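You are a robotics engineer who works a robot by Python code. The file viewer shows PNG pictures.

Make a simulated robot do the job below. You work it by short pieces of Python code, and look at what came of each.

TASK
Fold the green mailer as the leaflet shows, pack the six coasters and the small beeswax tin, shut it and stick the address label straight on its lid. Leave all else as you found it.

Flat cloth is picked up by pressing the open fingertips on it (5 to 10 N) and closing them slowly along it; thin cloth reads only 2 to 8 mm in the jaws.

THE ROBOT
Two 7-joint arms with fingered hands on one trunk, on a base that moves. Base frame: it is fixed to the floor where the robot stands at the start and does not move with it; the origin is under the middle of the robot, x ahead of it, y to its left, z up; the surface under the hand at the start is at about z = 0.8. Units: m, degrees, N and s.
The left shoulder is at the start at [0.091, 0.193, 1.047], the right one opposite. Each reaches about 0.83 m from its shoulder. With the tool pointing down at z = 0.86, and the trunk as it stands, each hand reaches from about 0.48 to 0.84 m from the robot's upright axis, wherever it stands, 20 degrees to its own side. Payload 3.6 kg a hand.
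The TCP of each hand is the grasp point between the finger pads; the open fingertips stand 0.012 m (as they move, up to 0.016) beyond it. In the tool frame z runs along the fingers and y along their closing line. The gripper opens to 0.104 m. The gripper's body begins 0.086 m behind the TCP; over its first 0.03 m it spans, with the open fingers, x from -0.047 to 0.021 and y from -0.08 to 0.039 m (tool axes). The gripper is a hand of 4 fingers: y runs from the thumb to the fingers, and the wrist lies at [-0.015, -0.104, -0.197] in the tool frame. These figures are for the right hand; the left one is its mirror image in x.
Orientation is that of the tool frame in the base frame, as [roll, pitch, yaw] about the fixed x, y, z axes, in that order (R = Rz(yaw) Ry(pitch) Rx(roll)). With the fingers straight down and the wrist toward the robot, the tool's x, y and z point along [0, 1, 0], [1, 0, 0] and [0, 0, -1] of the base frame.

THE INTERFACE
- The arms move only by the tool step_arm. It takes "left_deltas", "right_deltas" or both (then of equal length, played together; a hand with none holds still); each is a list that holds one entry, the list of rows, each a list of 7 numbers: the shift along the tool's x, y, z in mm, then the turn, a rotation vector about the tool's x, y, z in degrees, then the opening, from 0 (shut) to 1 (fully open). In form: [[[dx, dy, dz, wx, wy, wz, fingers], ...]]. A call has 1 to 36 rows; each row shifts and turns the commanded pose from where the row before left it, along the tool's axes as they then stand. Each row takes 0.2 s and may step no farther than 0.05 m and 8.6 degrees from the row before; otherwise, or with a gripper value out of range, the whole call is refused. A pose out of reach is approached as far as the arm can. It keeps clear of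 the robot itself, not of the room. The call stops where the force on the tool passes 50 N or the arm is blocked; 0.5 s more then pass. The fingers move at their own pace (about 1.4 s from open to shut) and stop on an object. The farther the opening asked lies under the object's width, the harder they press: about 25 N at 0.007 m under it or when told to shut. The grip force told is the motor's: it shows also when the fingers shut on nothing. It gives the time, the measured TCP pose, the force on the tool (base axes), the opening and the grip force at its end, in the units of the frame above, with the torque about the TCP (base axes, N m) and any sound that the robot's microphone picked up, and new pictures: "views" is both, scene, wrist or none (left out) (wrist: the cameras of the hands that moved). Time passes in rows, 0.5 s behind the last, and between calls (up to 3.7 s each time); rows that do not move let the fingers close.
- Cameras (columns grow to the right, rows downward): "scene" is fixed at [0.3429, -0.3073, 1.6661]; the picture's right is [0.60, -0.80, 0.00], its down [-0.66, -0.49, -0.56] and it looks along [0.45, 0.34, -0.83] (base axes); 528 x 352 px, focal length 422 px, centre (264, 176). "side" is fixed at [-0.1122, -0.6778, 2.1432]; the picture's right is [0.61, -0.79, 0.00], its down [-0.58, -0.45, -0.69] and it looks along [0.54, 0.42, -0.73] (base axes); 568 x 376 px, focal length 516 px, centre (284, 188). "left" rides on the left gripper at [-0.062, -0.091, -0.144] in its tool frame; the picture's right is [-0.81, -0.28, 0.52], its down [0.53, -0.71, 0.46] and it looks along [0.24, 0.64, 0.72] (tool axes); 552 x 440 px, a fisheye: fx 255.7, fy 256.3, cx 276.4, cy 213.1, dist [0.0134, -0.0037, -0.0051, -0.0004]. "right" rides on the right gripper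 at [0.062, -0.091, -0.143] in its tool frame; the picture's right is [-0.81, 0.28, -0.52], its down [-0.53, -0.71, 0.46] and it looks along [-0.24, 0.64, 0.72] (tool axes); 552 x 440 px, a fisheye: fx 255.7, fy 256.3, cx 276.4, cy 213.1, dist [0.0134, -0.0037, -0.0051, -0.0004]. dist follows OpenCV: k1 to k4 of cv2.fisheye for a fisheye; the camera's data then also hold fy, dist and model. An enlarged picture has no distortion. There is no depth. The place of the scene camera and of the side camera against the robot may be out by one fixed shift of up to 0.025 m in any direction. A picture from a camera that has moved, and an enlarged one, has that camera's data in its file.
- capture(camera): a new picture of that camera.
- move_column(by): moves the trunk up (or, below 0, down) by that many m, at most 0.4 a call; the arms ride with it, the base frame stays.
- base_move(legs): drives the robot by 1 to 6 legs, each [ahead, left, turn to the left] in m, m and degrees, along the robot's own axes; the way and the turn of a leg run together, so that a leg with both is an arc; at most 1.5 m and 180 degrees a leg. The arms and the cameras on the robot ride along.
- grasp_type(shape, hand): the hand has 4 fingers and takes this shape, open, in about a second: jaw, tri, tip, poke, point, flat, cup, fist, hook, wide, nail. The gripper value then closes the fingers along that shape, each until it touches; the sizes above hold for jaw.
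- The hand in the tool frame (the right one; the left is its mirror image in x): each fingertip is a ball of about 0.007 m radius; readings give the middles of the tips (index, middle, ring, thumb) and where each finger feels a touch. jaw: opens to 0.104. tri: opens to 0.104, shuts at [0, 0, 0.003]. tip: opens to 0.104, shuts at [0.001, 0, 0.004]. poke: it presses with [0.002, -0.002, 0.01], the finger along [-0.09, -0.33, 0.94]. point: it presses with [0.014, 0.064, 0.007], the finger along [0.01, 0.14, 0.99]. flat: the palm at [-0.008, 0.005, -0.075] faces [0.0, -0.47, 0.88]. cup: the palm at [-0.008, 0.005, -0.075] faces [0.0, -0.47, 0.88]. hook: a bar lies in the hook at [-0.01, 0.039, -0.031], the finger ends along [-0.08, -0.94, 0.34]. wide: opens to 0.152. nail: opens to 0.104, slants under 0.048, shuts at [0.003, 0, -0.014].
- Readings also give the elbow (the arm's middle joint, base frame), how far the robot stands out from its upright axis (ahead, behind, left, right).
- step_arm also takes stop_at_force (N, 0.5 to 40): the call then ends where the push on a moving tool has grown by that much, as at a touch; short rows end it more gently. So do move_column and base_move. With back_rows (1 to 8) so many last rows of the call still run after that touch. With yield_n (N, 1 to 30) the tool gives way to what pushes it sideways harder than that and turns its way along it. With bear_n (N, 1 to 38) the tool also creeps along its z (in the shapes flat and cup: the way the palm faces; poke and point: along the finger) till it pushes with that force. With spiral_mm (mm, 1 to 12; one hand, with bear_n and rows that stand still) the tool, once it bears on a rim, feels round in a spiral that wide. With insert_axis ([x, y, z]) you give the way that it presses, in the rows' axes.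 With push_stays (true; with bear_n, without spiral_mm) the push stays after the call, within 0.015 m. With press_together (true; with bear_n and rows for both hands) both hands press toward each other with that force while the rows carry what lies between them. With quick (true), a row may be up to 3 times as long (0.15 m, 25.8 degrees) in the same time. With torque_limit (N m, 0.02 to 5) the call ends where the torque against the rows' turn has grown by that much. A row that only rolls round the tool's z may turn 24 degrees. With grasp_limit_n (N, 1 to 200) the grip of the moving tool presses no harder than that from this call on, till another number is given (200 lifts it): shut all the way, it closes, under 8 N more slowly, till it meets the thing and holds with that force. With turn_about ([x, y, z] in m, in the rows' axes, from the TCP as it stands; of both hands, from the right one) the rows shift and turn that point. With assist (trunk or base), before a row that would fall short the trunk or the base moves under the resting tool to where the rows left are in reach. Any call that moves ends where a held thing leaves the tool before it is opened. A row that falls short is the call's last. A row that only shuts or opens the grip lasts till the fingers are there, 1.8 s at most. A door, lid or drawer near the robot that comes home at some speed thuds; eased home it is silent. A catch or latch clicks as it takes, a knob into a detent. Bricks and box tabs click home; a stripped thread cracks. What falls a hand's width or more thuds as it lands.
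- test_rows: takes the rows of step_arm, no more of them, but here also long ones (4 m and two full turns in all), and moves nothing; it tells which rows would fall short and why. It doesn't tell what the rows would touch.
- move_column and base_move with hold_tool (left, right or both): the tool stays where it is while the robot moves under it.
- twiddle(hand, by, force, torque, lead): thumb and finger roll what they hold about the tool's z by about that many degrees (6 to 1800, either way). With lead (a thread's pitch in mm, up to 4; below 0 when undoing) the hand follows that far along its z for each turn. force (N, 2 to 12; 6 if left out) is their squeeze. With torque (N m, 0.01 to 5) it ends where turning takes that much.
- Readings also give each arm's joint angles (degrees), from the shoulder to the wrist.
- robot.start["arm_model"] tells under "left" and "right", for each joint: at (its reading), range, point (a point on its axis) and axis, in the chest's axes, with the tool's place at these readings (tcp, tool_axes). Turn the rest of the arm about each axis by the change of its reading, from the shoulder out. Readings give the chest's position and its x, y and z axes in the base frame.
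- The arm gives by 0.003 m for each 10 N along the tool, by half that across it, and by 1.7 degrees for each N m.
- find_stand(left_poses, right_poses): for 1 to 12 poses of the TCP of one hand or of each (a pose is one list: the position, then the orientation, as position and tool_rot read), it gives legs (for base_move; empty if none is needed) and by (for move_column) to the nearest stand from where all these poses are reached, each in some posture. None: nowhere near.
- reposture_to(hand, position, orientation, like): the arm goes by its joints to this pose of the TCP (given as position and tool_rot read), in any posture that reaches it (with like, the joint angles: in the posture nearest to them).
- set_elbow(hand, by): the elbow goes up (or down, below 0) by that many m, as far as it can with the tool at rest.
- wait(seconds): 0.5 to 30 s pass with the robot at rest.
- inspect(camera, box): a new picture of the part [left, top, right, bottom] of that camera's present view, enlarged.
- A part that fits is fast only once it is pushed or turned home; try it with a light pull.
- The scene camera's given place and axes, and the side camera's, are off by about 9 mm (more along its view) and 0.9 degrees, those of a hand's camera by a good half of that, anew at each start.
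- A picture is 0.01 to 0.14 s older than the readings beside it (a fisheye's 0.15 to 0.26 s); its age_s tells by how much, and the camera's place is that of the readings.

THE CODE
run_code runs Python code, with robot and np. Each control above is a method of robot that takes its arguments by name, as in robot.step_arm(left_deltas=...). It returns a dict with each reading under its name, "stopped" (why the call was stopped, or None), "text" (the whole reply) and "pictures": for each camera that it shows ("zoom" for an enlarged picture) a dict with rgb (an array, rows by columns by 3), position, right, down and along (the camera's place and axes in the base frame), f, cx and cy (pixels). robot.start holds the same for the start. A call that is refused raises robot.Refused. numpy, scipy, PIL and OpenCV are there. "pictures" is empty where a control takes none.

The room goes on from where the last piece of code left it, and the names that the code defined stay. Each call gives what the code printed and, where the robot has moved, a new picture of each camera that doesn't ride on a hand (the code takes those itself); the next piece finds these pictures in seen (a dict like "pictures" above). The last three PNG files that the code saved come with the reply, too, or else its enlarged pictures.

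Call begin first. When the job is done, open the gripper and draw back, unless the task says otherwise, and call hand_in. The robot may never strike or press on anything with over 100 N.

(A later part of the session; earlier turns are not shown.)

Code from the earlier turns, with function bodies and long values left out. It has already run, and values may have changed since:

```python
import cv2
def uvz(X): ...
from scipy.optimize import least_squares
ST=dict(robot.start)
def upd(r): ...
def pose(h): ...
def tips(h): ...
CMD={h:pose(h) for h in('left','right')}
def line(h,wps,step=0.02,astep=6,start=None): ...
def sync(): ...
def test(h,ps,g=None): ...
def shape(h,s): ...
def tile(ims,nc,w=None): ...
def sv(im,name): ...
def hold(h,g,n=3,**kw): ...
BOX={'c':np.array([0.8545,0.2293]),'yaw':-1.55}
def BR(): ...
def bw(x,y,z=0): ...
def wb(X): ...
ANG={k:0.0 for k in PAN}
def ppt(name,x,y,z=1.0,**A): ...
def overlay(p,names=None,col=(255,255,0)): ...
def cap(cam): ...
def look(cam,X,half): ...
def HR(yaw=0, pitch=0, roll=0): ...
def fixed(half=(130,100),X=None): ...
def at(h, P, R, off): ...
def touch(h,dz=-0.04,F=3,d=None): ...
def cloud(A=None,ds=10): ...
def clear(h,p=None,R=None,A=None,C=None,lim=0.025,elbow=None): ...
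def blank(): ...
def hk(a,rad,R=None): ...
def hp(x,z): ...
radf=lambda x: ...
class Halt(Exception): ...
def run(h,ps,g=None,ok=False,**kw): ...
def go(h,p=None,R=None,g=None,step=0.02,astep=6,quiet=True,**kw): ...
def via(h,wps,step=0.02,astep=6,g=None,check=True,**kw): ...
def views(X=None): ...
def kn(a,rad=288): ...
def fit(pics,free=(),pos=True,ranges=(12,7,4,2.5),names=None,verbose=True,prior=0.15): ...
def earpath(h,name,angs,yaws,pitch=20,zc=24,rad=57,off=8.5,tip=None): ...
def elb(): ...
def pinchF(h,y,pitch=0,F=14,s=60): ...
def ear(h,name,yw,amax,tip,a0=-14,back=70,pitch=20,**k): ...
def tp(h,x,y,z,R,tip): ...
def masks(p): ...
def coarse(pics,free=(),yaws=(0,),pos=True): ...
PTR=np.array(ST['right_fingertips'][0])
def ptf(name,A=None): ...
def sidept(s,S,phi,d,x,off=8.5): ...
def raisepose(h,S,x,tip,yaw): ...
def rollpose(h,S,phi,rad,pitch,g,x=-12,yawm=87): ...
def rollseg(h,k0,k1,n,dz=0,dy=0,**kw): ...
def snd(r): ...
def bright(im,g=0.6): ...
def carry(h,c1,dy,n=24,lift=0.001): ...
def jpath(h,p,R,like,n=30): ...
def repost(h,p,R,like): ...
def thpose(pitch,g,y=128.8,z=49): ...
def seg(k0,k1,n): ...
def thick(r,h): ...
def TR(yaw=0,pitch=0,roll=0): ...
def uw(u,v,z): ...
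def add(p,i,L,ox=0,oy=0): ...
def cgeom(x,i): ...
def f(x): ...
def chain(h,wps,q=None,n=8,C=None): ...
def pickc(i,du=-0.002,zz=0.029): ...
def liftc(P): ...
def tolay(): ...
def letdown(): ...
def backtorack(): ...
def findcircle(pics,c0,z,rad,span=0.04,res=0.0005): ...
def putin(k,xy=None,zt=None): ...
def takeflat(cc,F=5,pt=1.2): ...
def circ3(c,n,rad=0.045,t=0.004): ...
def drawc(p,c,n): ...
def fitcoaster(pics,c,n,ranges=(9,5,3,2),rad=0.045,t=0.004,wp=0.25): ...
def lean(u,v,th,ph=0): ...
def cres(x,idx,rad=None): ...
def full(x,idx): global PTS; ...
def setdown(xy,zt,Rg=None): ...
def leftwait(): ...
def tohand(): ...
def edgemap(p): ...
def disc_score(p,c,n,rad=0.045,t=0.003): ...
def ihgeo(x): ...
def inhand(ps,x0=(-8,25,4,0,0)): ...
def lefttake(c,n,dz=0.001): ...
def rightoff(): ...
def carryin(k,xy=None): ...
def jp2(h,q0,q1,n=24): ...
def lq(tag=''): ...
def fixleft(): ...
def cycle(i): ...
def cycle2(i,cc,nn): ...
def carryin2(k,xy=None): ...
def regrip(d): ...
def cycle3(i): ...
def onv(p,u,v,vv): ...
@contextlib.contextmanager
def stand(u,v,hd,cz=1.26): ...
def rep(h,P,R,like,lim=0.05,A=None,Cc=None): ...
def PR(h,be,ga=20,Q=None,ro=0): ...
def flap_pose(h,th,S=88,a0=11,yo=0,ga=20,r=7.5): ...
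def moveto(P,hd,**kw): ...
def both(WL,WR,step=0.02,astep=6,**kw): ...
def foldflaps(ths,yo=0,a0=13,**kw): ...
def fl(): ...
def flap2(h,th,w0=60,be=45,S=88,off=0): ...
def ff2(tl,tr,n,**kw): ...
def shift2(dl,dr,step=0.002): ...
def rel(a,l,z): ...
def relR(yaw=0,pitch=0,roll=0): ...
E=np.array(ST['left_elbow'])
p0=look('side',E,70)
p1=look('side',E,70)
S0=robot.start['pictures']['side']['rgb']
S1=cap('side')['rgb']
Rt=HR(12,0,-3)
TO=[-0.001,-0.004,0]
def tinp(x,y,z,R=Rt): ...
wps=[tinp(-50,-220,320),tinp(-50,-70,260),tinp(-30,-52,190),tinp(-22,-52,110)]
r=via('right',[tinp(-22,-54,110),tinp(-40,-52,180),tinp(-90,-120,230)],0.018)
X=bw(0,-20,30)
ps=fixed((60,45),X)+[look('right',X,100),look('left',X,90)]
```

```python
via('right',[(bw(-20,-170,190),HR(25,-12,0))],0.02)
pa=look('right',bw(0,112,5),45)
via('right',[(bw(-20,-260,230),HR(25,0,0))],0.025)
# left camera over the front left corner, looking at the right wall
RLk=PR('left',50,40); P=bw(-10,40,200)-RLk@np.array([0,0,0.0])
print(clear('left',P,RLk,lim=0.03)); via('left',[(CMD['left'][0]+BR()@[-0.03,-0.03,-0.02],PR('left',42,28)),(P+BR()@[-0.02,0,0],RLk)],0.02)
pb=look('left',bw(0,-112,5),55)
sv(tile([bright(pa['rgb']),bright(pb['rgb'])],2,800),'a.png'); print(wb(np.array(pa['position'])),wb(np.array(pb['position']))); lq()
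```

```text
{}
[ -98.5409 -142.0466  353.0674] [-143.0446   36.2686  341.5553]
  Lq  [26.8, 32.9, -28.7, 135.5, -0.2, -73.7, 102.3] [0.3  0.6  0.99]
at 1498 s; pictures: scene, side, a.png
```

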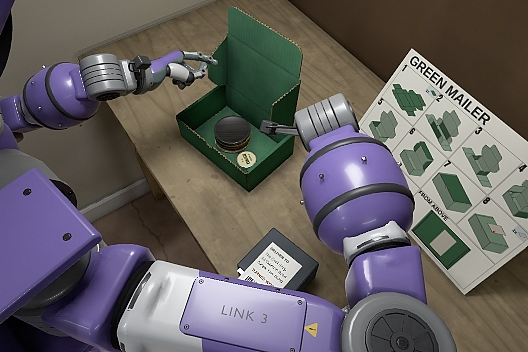

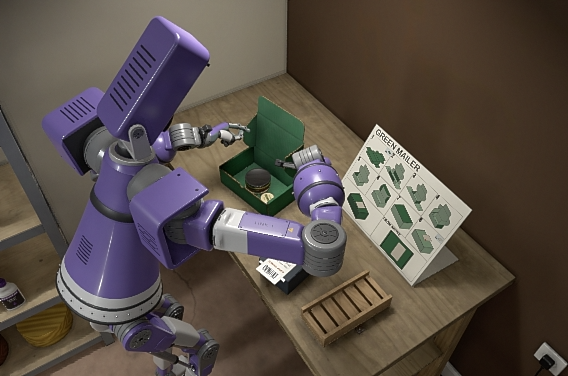

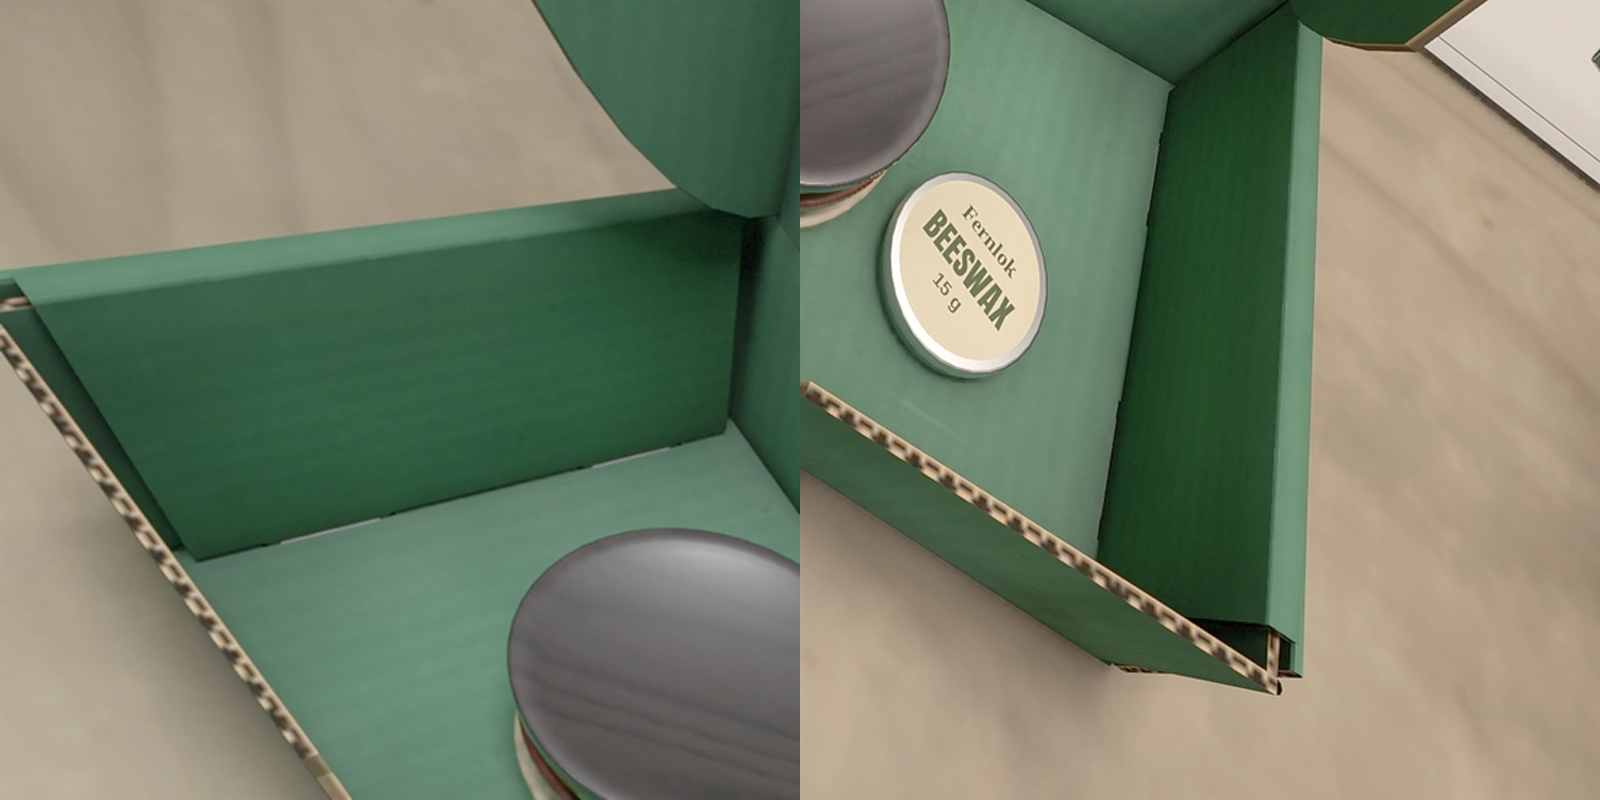

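```python
via('right',[(bw(-20,-150,170),HR(30,-14,0))],0.025) if False else None
ims=[]
for cam,yy in (('right',112),('left',-112)):
    for xx in (-40,40): ims.append(bright(look(cam,bw(xx,yy,3),16)['rgb']))
for cam in('scene','side'): ims.append(bright(look(cam,bw(40,112,3),14)['rgb']))
sv(tile(ims,2,620),'a.png')
```

```text
at 1498 s; pictures: a.png
```

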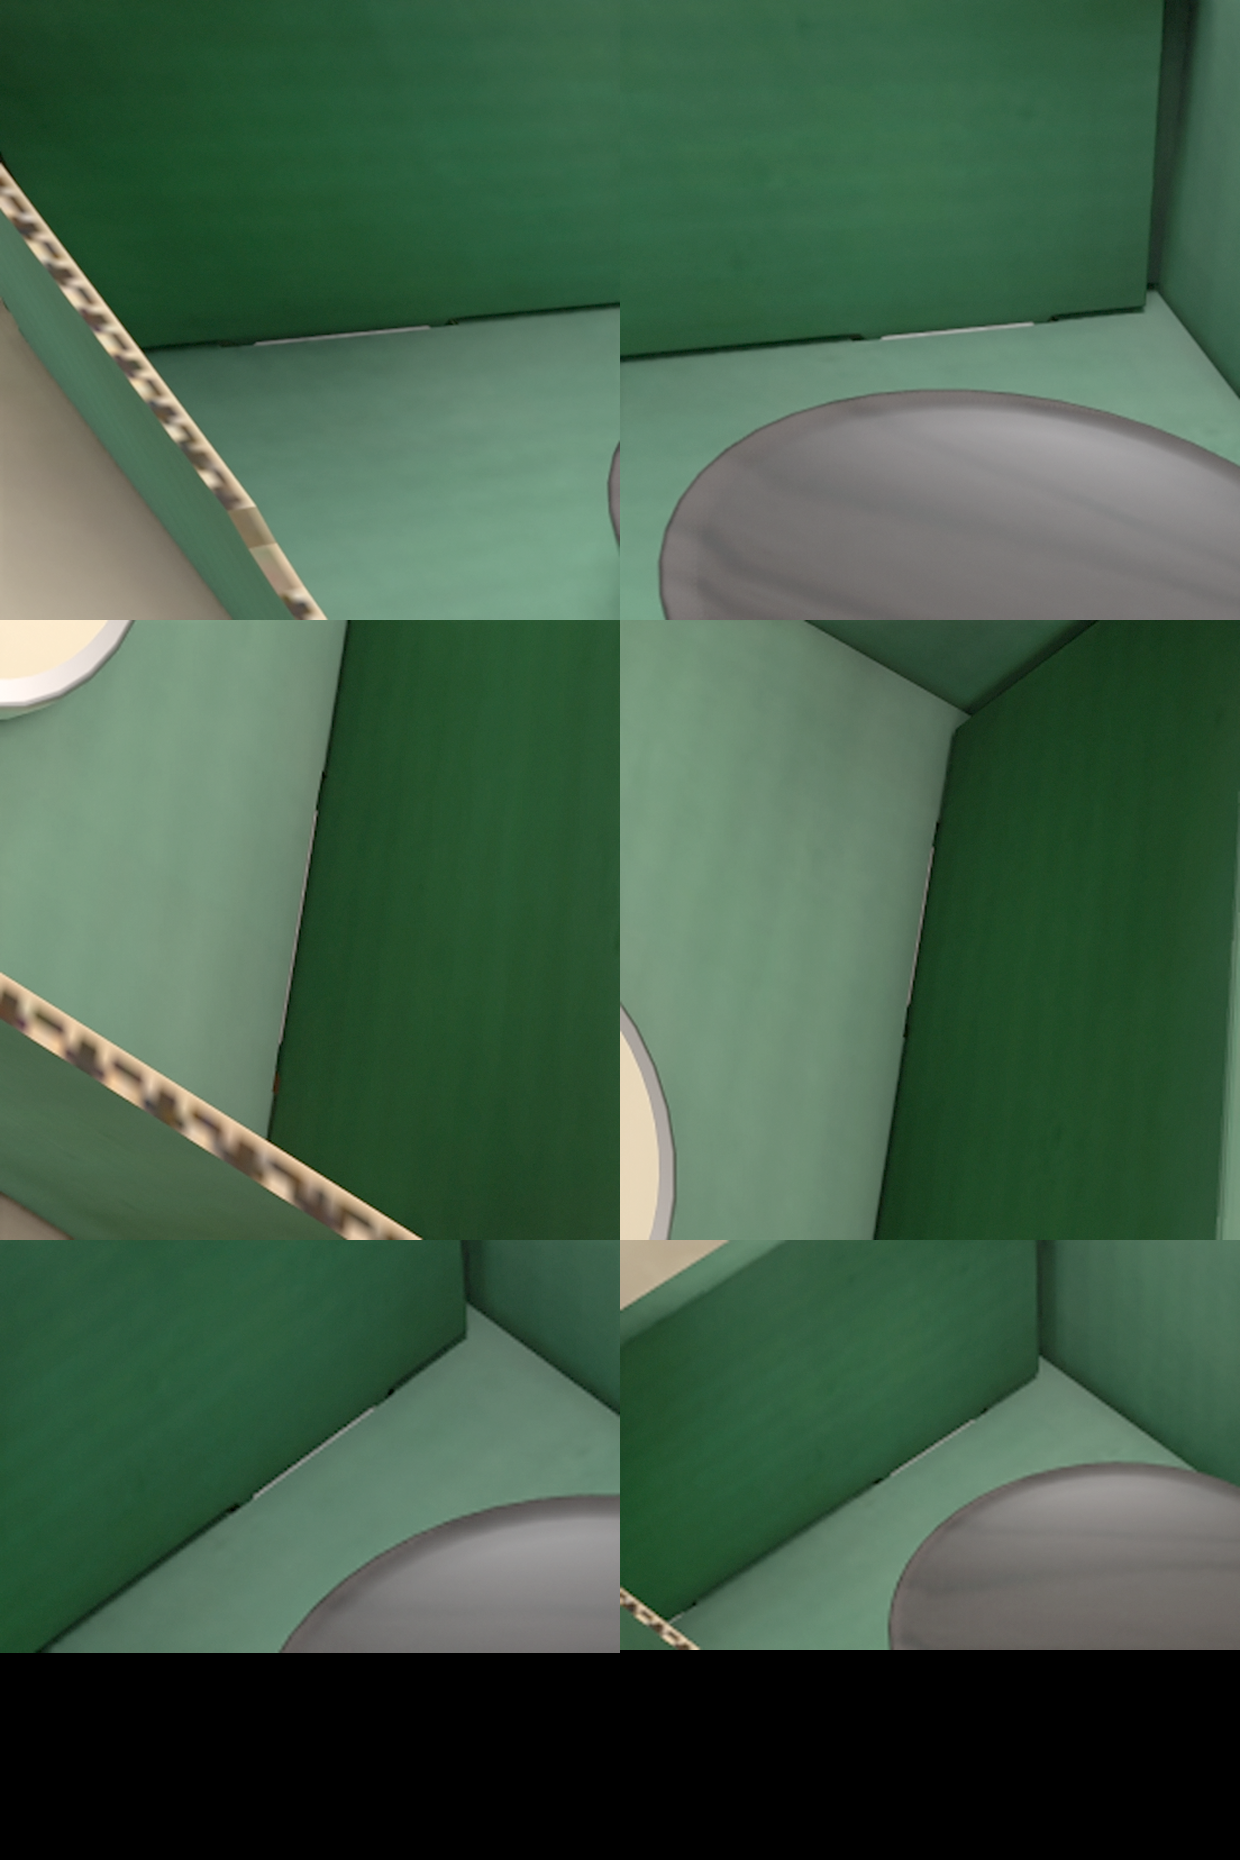

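```python
via('left',[(bw(-40,170,200),HR(-15,15,-30))],0.02,6); shape('left','tip'); shape('right','point'); lq(); print(ST['left_fingertips'],ST['right_fingertips'])
ps=fixed((130,100),bw(20,0,140))+[look('right',bw(30,0,150),150),look('left',bw(30,60,100),150)]
fit(ps,('F','B','lid','T','Wl','Wr')); sv(tile([overlay(p) for p in ps],2,640),'a.png')
print(ppt('Rl',0,201.5,0),ppt('Rl',0,207.5,0),ppt('Sl',0,201.5,0),ppt('Il',0,207.5,0))
```

```text
Lq  [46.4, 79.4, -44.5, 112.6, 105.0, -22.9, -0.8] [0.26 0.74 1.2 ]
[[0.0009, 0.0578, 0.0023], [0.0088, -0.0039, -0.0467], [0.0256, -0.0076, -0.0549], [0.0003, -0.0593, 0.0016]] [[0.0141, 0.0668, -0.0023], [-0.0093, -0.0079, -0.0513], [-0.0248, -0.0091, -0.0589], [0.0177, 0.034, -0.0268]]
fit [0.8329 0.1359] -7.65 {'F': 84.9, 'B': 84.9, 'lid': 1.6, 'T': -0.4, 'Wl': 101.1, 'Wr': 95.7} n 1694 inl 1100
[  0.  120.   83.5] [  0.  114.   83.5] [  0.  121.   82.5] [  0.  113.   82.5]
at 1503 s; pictures: scene, side, a.png
```

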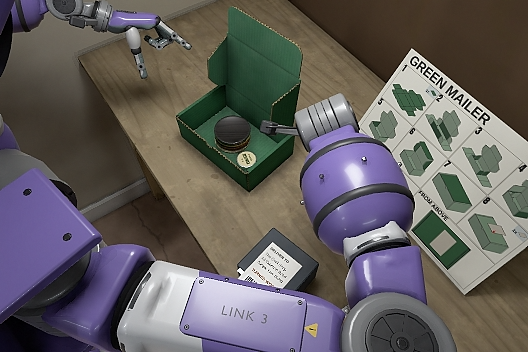

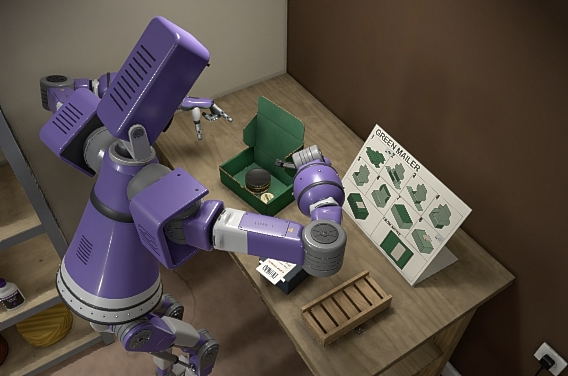

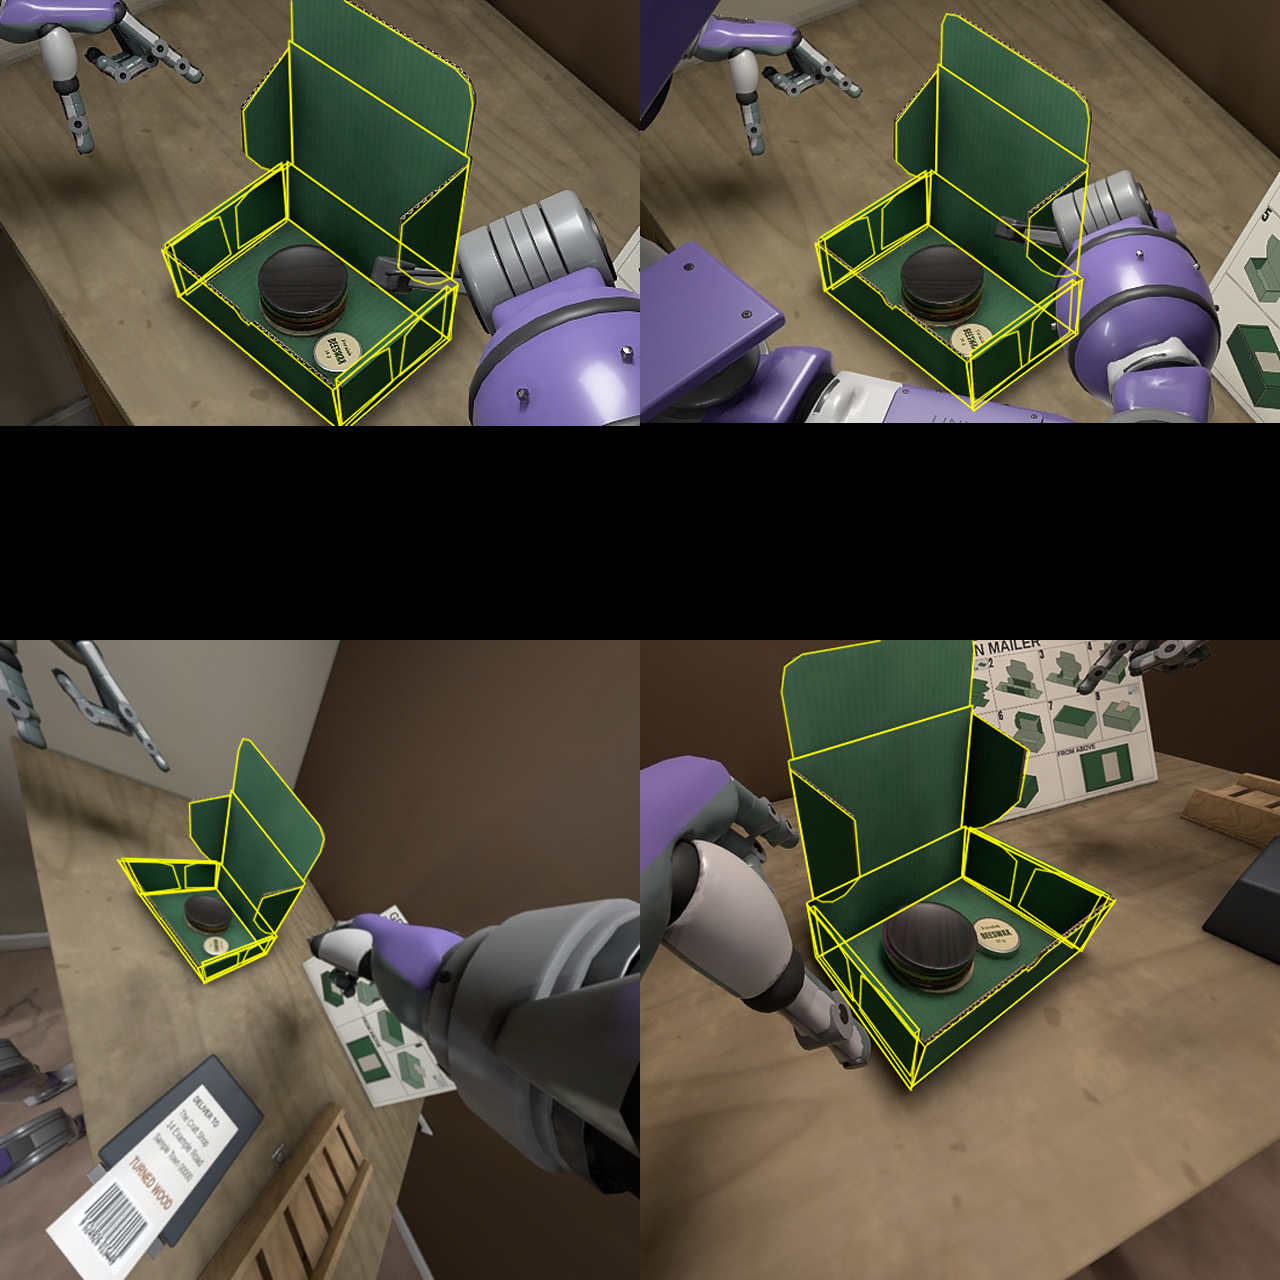

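```python
RH=HR(0,0,-33); HO=[0.0006,-0.0008,0.002]
r=upd(robot.set_elbow(hand='left',by=-0.10)); lq(); sync()
via('left',[(at('left',bw(-6,135,135),RH,HO),RH),(at('left',bw(-6,119,108),RH,HO),RH)],0.015,5); lq(); print(wb(tips('left')).round(1))
def holder(F=10):
    d=bw(-6,119,0)-tips('left')[[0,3]].mean(0); go('left',CMD['left'][0]+[d[0],d[1],0],step=0.003)
    r=touch('left',-0.028,2.5); print(wb(tips('left'))[[0,3]].round(1),r.get('left_touch'))
    for k in range(4):
        Fz=r['left_wrist_force'][2]; e=F-abs(Fz)
        if abs(e)<1.5: break
        go('left',CMD['left'][0]+[0,0,-min(0.003,e*0.0003)],step=0.001); r=hold('left',None,3); r['left_wrist_force']=r.get('left_mean force',r['left_wrist_force'])
        print('  ',r['left_wrist_force'],r.get('left_touch'),snd(r)[:-1])
    print(wb(tips('left'))[[0,3]].round(1))
holder()
print(ST['right_fingertips'])
```

```text
Lq  [21.3, 60.6, -5.1, 112.7, 88.1, -44.6, 3.8] [0.25 0.7  1.1 ]
  Lq  [33.4, 46.4, -22.1, 104.7, 58.4, -50.7, 33.9] [0.31 0.66 1.05]
[[ 53.9 120.4 107.1]
 [ -8.1 153.3 143.7]
 [-11.9 171.9 141.4]
 [-63.2 119.6 107.6]]
[[ 52.3 120.4  89.1]
 [-65.  117.9  90.2]] [[0.0019, 0.0583, 0.0082], None, None, [0.0025, -0.0595, 0.0089]]
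   [0.0, 0.53, 5.56] [[0.0017, 0.0589, 0.0071], None, None, [0.002, -0.0598, 0.0075]] []
   [-0.07, 0.5, 7.78] [[0.0024, 0.0593, 0.0071], None, None, [0.0023, -0.061, 0.0063]] []
   [1.65, 3.26, 8.36] [[0.0006, 0.0541, 0.0088], None, None, [-0.0002, -0.0623, 0.0076]] []
   [1.44, 3.79, 7.88] [[0.0012, 0.0547, 0.009], None, None, [-0.0003, -0.0606, 0.0083]] []
[[ 45.8 120.5  87.6]
 [-61.  121.8  89.8]]
[[0.0144, 0.0622, 0.0], [-0.0097, -0.0068, -0.0576], [-0.0254, -0.0092, -0.063], [0.0178, 0.0317, -0.0272]]
at 1517 s; pictures: scene, side
```

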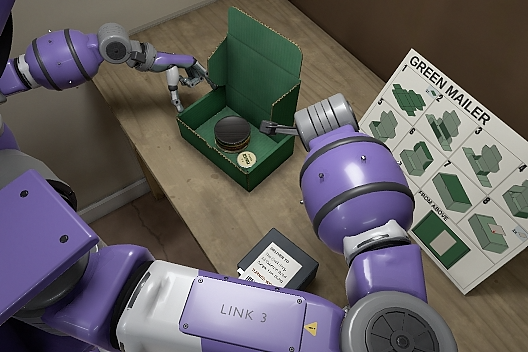

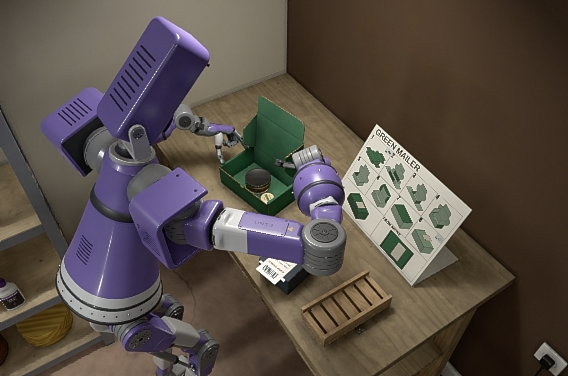

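```python
print(ST['left_gripper_width'],ST['left_finger_force'],ST['left_fingertips'],wb(pose('left')[0]),wb(CMD['left'][0]))
ps=fixed((130,100),bw(20,0,140))+[look('right',bw(30,0,150),110),look('left',bw(30,60,100),150)]
fit(ps,('F','B','lid','T','Wl','Wr'))
z=[look('scene',bw(-5,118,85),45),look('side',bw(-5,118,85),35),look('right',bw(-5,118,85),35),look('left',bw(-5,118,85),110)]
sv(tile([bright(p['rgb']) for p in z],2,640),'a.png'); print(wb(tips('left'))[[0,3]].round(1))
```

```text
0.0853 0.2 [[-0.0002, 0.0507, 0.0045], [0.0088, -0.0039, -0.0467], [0.0256, -0.0076, -0.0549], [-0.001, -0.0561, 0.0005]] [ -4.9292 123.0276  90.5   ] [ -5.5019 120.5292  86.49  ]
fit [0.8331 0.1346] -7.39 {'F': 85.2, 'B': 85.3, 'lid': 1.3, 'T': -0.1, 'Wl': 100.7, 'Wr': 96.3} n 1729 inl 1202
[[ 46.  121.6  87.6]
 [-60.9 123.4  89.8]]
at 1521 s; pictures: a.png
```

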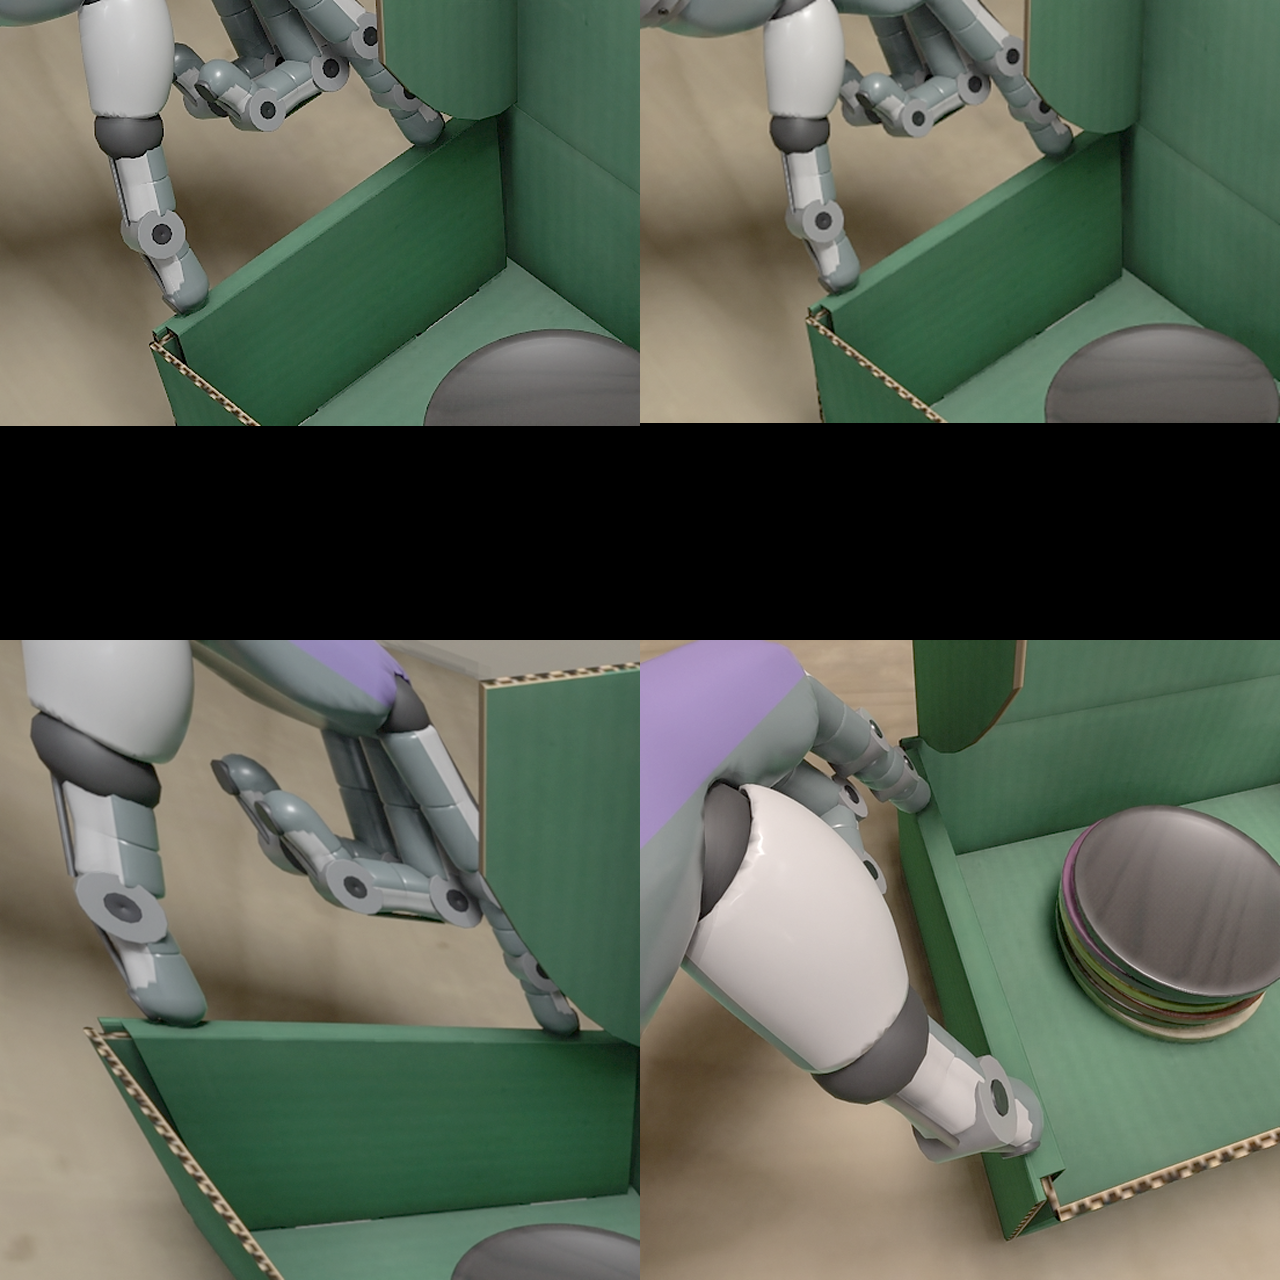

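```python
sync(); go('left',CMD['left'][0]+[0,0,0.012],step=0.004); hold('left',0.9,2,grasp_limit_n=200); hold('left',1.0,3); print(ST['left_fingertips'])
def holder(F=9,y=118.5):
    d=bw(-6,y,0)-tips('left')[[0,3]].mean(0); go('left',CMD['left'][0]+[d[0],d[1],0],step=0.003)
    r=touch('left',-0.02,2.5); print(wb(tips('left'))[[0,3]].round(1),r.get('left_touch'))
    for k in range(3):
        e=F-abs(r['left_wrist_force'][2])
        if abs(e)<1.5: break
        go('left',CMD['left'][0]+[0,0,-min(0.003,e*0.0003)]+BR()@[0,0.0004,0],step=0.001); r=hold('left',None,3); r['left_wrist_force']=r.get('left_mean force',r['left_wrist_force'])
        print('  ',r['left_wrist_force'],r.get('left_touch'),snd(r)[:-1])
    print(wb(tips('left'))[[0,3]].round(1))
holder()
def tuck_pose(th,a0=12,dz=0,y=0,r=7.5,**A):
    be=41+14*np.clip((th-50)/55,0,1); psi=np.radians(be-8+max(th,-15))
    if psi<np.pi/2: w=74.5+r*np.cos(psi)-a0*np.sin(psi); hh=r*np.sin(psi)+a0*np.cos(psi)
    else: w=74.5-a0-r*(psi-np.pi/2); hh=r
    X=ppt('T',307.5+w,y,-0.5-hh,T=th,**A)+[0,0,dz]; R=HR(12,90-be)
    return at('right',bw(*X),R,PTR),R
hold('right',1.0,1,grasp_limit_n=200)
w0=tuck_pose(-5,dz=40); wps=[(bw(-40,-200,330),HR(20,25)),(w0[0]+BR()@[-0.05,-0.02,0.01],w0[1]),w0,tuck_pose(-5,dz=14)]
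print([clear('right',*w,lim=0.03) for w in wps]); chain('right',wps+[tuck_pose(50),tuck_pose(105)],C=cloud({'T':105}))
via('right',wps,0.02,6); print(ST['right_joint angles'],ST['right_fingertips'],wb(tips('right')).round(1))
ps=fixed((130,100),bw(20,0,200))+[look('right',bw(80,0,280),130),look('left',bw(60,0,230),130)]
fit(ps,('F','B','lid','T','Wl','Wr')); sv(tile([overlay(p) for p in ps],2,640),'a.png')
```

```text
[[-0.0008, 0.0558, 0.0037], [0.0088, -0.0039, -0.0467], [0.0256, -0.0076, -0.0549], [-0.0006, -0.0595, 0.0018]]
[[ 55.6 118.2  90.2]
 [-62.5 119.4  91.4]] [[0.0015, 0.0581, 0.0079], None, None, [0.0011, -0.0602, 0.0087]]
   [-1.07, 0.8, 3.41] [[0.002, 0.059, 0.0065], None, None, [-0.0006, -0.0587, 0.0088]] []
   [-0.42, 0.9, 5.97] [[0.001, 0.0585, 0.0084], None, None, [0.0004, -0.06, 0.0088]] []
   [-0.65, 1.03, 5.38] [[0.0, 0.0593, 0.0083], None, None, [-0.001, -0.0593, 0.008]] []
[[ 56.1 120.8  88.6]
 [-59.  120.7  89.3]]
[{}, {}, {}, {}]
   [110.  70. -89. 142.  37. -58.  69.] 0.0 [ 0.54 -0.2   1.26] {}
   [ 93.  31. -94. 124. -14. -82.  91.] 0.0 [ 0.64 -0.02  1.18] {}
   [ 94.  26. -93. 111. -13. -74.  93.] 0.0 [0.65 0.   1.18] {}
   [ 91.  26. -95. 109. -17. -74.  95.] 0.0 [0.65 0.   1.16] {}
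   [ 85.  26. -99. 118. -25. -84.  96.] 0.0 [ 0.63 -0.    1.13] {}
   [ 84.  26. -98. 121. -11. -84.  92.] 0.0 [ 0.63 -0.    1.13] {}
[92.3, 25.8, -95.7, 109.5, -16.3, -73.6, 96.0] [[0.0144, 0.0622, 0.0], [-0.0097, -0.0068, -0.0576], [-0.0254, -0.0092, -0.063], [0.0178, 0.0317, -0.0272]] [[120.2   1.2 319.3]
 [ 38.5 -41.  305.1]
 [ 36.3 -57.5 306.8]
 [ 79.9  -4.  314.2]]
fit [0.8307 0.1321] -6.69 {'F': 84.9, 'B': 86.4, 'lid': -0.6, 'T': 2.1, 'Wl': 100.8, 'Wr': 101.0} n 854 inl 570
at 1546 s; pictures: scene, side, a.png
```

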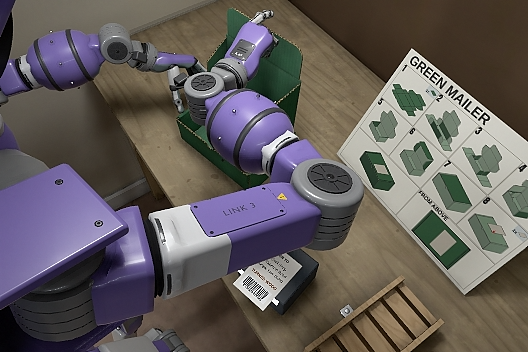

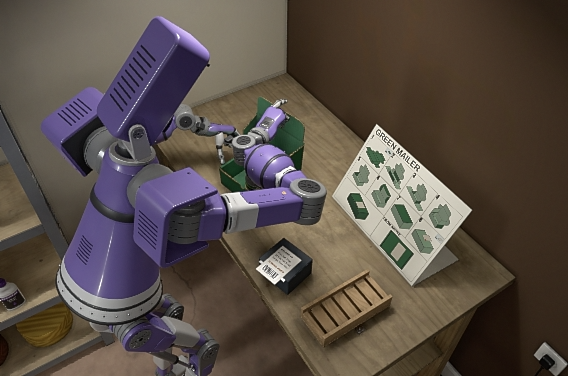

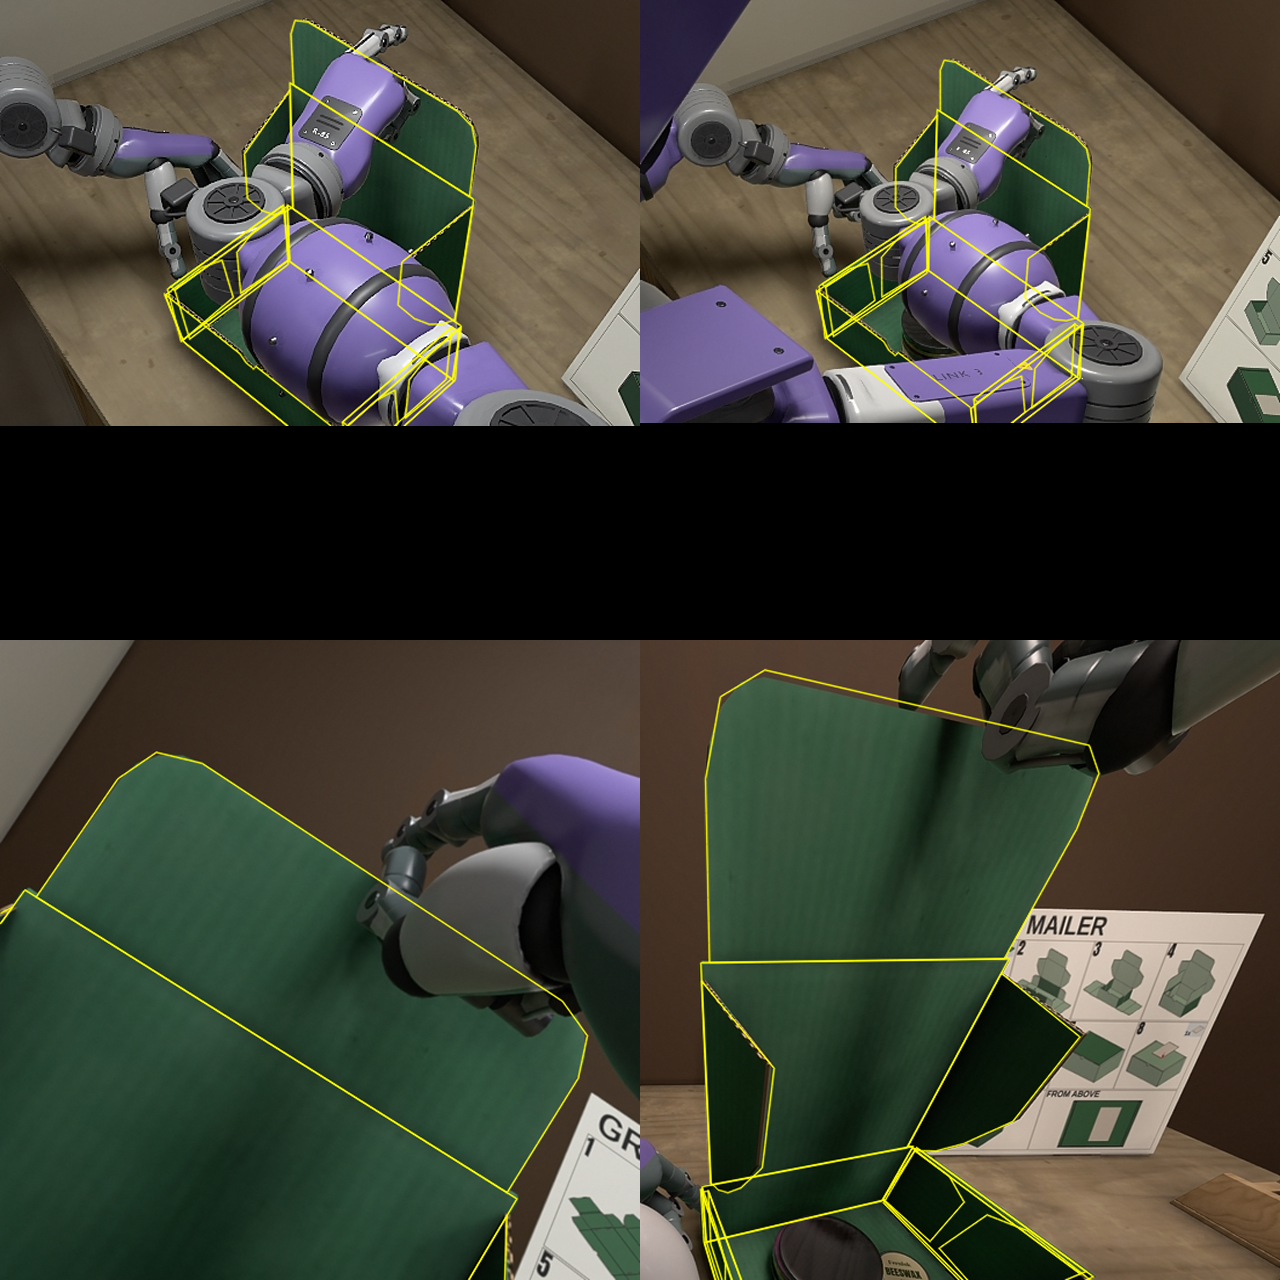

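```python
BOX['c']=np.array([0.8325,0.1335]); BOX['yaw']=-7.2; ANG.update(B=85.3,lid=1.0,T=0,Wr=96,Wl=101)
def ft(ths,dz=0,**kw):
    r=run('right',[tuck_pose(t,dz=(dz if np.isscalar(dz) else dz[i]),**kw) for i,t in enumerate(ths)],quiet=True)
    print(ths[-1],'FR',(BR().T@np.array(r['right_wrist_force'])).round(1),'FL',(BR().T@np.array(r['left_wrist_force'])).round(1),r.get('right_touch'),r['right_fingertips'][0],snd(r)[:-1]); return r
go('right',*tuck_pose(-5,dz=0),step=0.004)
ft([-3,0,3,6],dz=[-0.5,-1,-1.5,-2])
ft([9,12,15],dz=-2)
ft([18,21,24],dz=-2)
ft([27,30,34,38,42,45],dz=-2)
ANG['T']=40
def tl(free=('B','lid','T'),pos=False):
    ps=fixed((130,100),bw(20,0,170))+[look('right',bw(40,0,220),150),look('left',bw(30,0,170),160)]
    fit(ps,free,pos=pos); sv(tile([overlay(p) for p in ps],2,640),'a.png'); return ps
ps=tl()
```

```text
6 FR [0.3 0.4 0.1] FL [1.6 2.7 7.4] None [0.0144, 0.0622, 0.0] []
15 FR [-0.3  0.2  1.3] FL [2.1 2.8 6.2] [[0.0142, 0.0554, -0.0119], None, None, None] [0.0141, 0.0644, -0.0012] []
24 FR [0.3 0.2 3.9] FL [2.2 3.2 5.3] [[0.0132, 0.057, -0.0128], None, None, None] [0.0136, 0.0655, -0.001] []
45 FR [0.  0.5 7.7] FL [1.4 2.4 6.7] [[0.0146, 0.0481, -0.0319], None, None, [0.0141, 0.0368, -0.0201]] [0.0123, 0.0596, 0.0012] []
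fit [0.8325 0.1335] -7.2 {'B': 88.6, 'lid': -3.4, 'T': 41.1} n 616 inl 255
at 1554 s; pictures: scene, side, a.png
```

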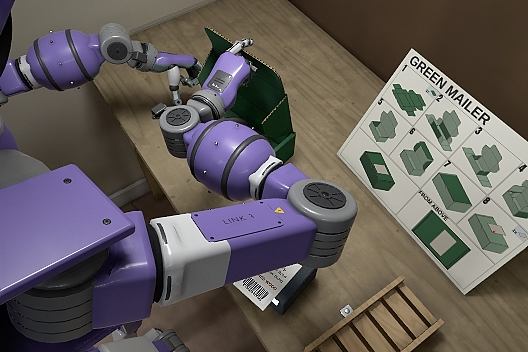

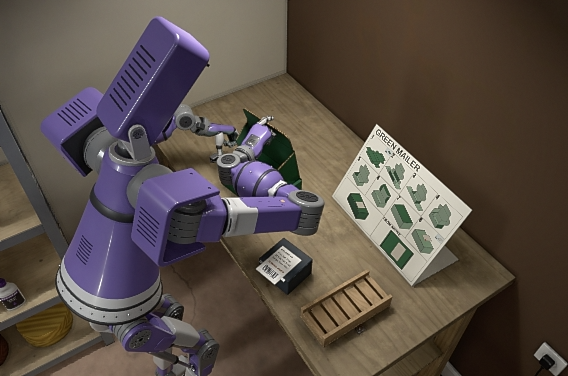

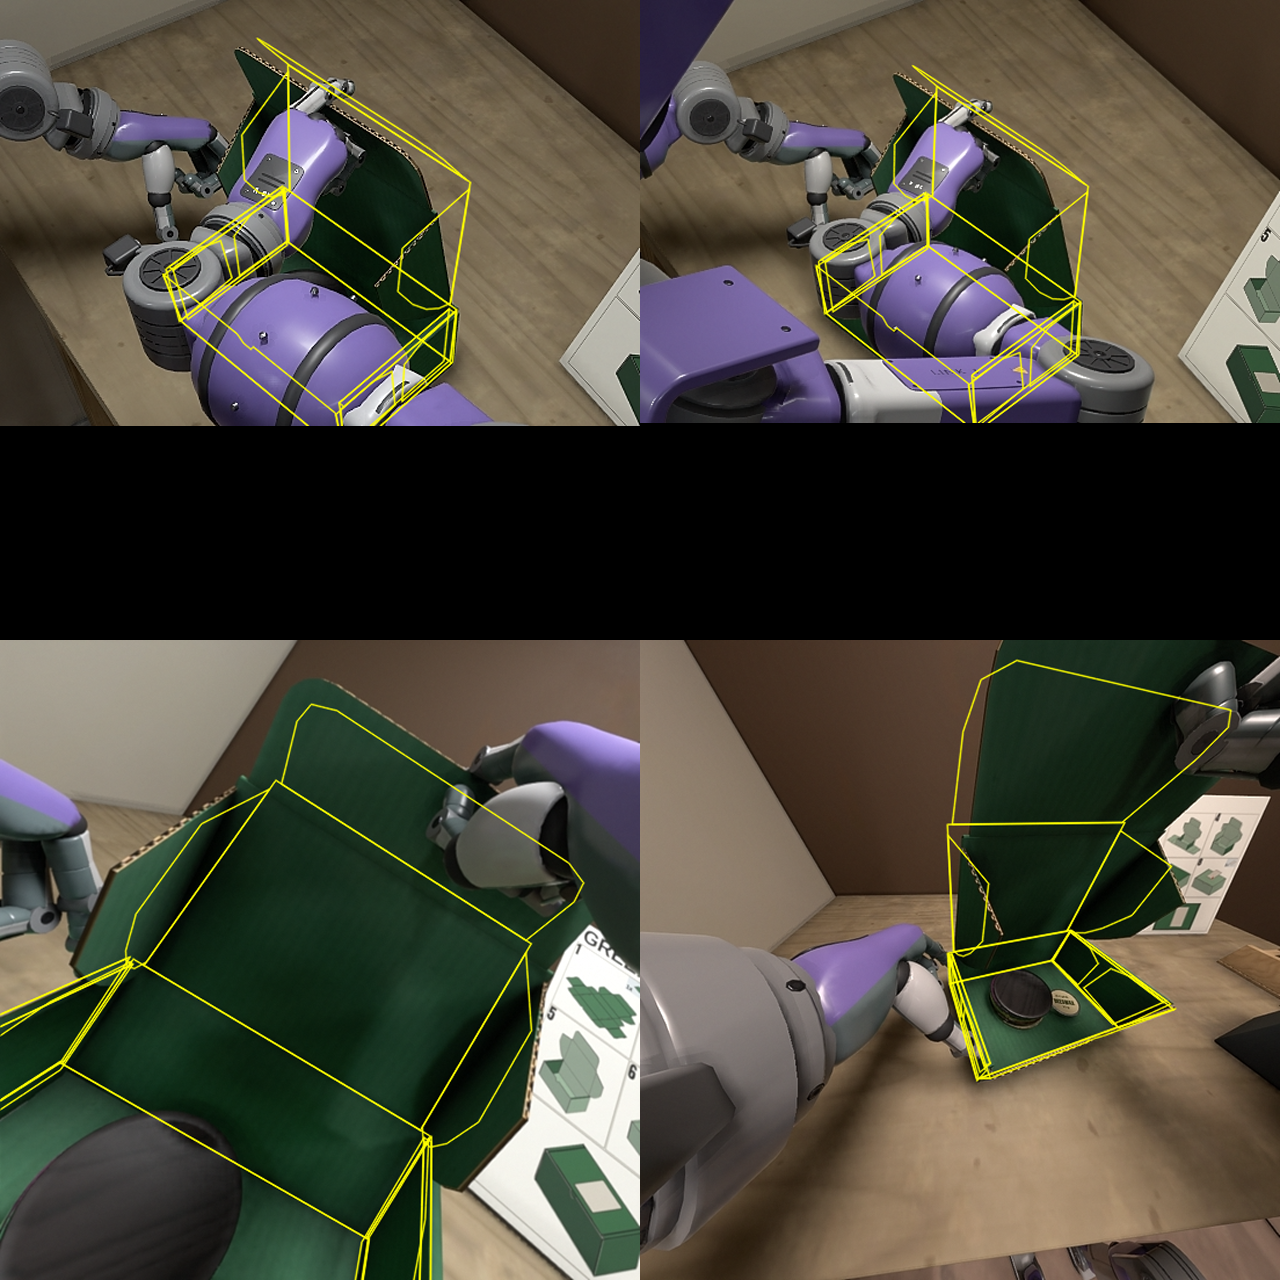

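```python
p,R=pose('right'); E=wb(p+R@np.array([0.0146,0.048,-0.0319])); print(E)
s=least_squares(lambda x:(ppt('T',382,0,1,lid=x[0],T=x[1],B=88)-E)[[0,2]],[10,15]); print(s.x,s.fun)
ANG.update(B=88,lid=s.x[0],T=s.x[1]); best=None
ps=fixed((130,100),bw(20,0,170))+[look('right',bw(40,0,220),150),look('left',bw(30,0,170),160)]
ANG.update(B=88,lid=14,T=10); fit(ps,('B','lid','T'),pos=False); fit(ps,('B','lid','T','F'),pos=True,ranges=(5,3,2.5))
sv(tile([overlay(p) for p in ps],2,640),'a.png'); print(ppt('T',382,0,1))
```

```text
[ 26.9783  -7.7425 300.6804]
[15.4594  0.0001] [ 0.0947 -0.3956]
fit [0.8325 0.1335] -7.2 {'B': 87.7, 'lid': 14.5, 'T': 9.0} n 904 inl 423
fit [0.8309 0.1314] -6.96 {'B': 87.8, 'lid': 14.5, 'T': 7.9, 'F': 88.1} n 1019 inl 599
[ 21.7693   0.     298.3853]
at 1557 s; pictures: a.png
```

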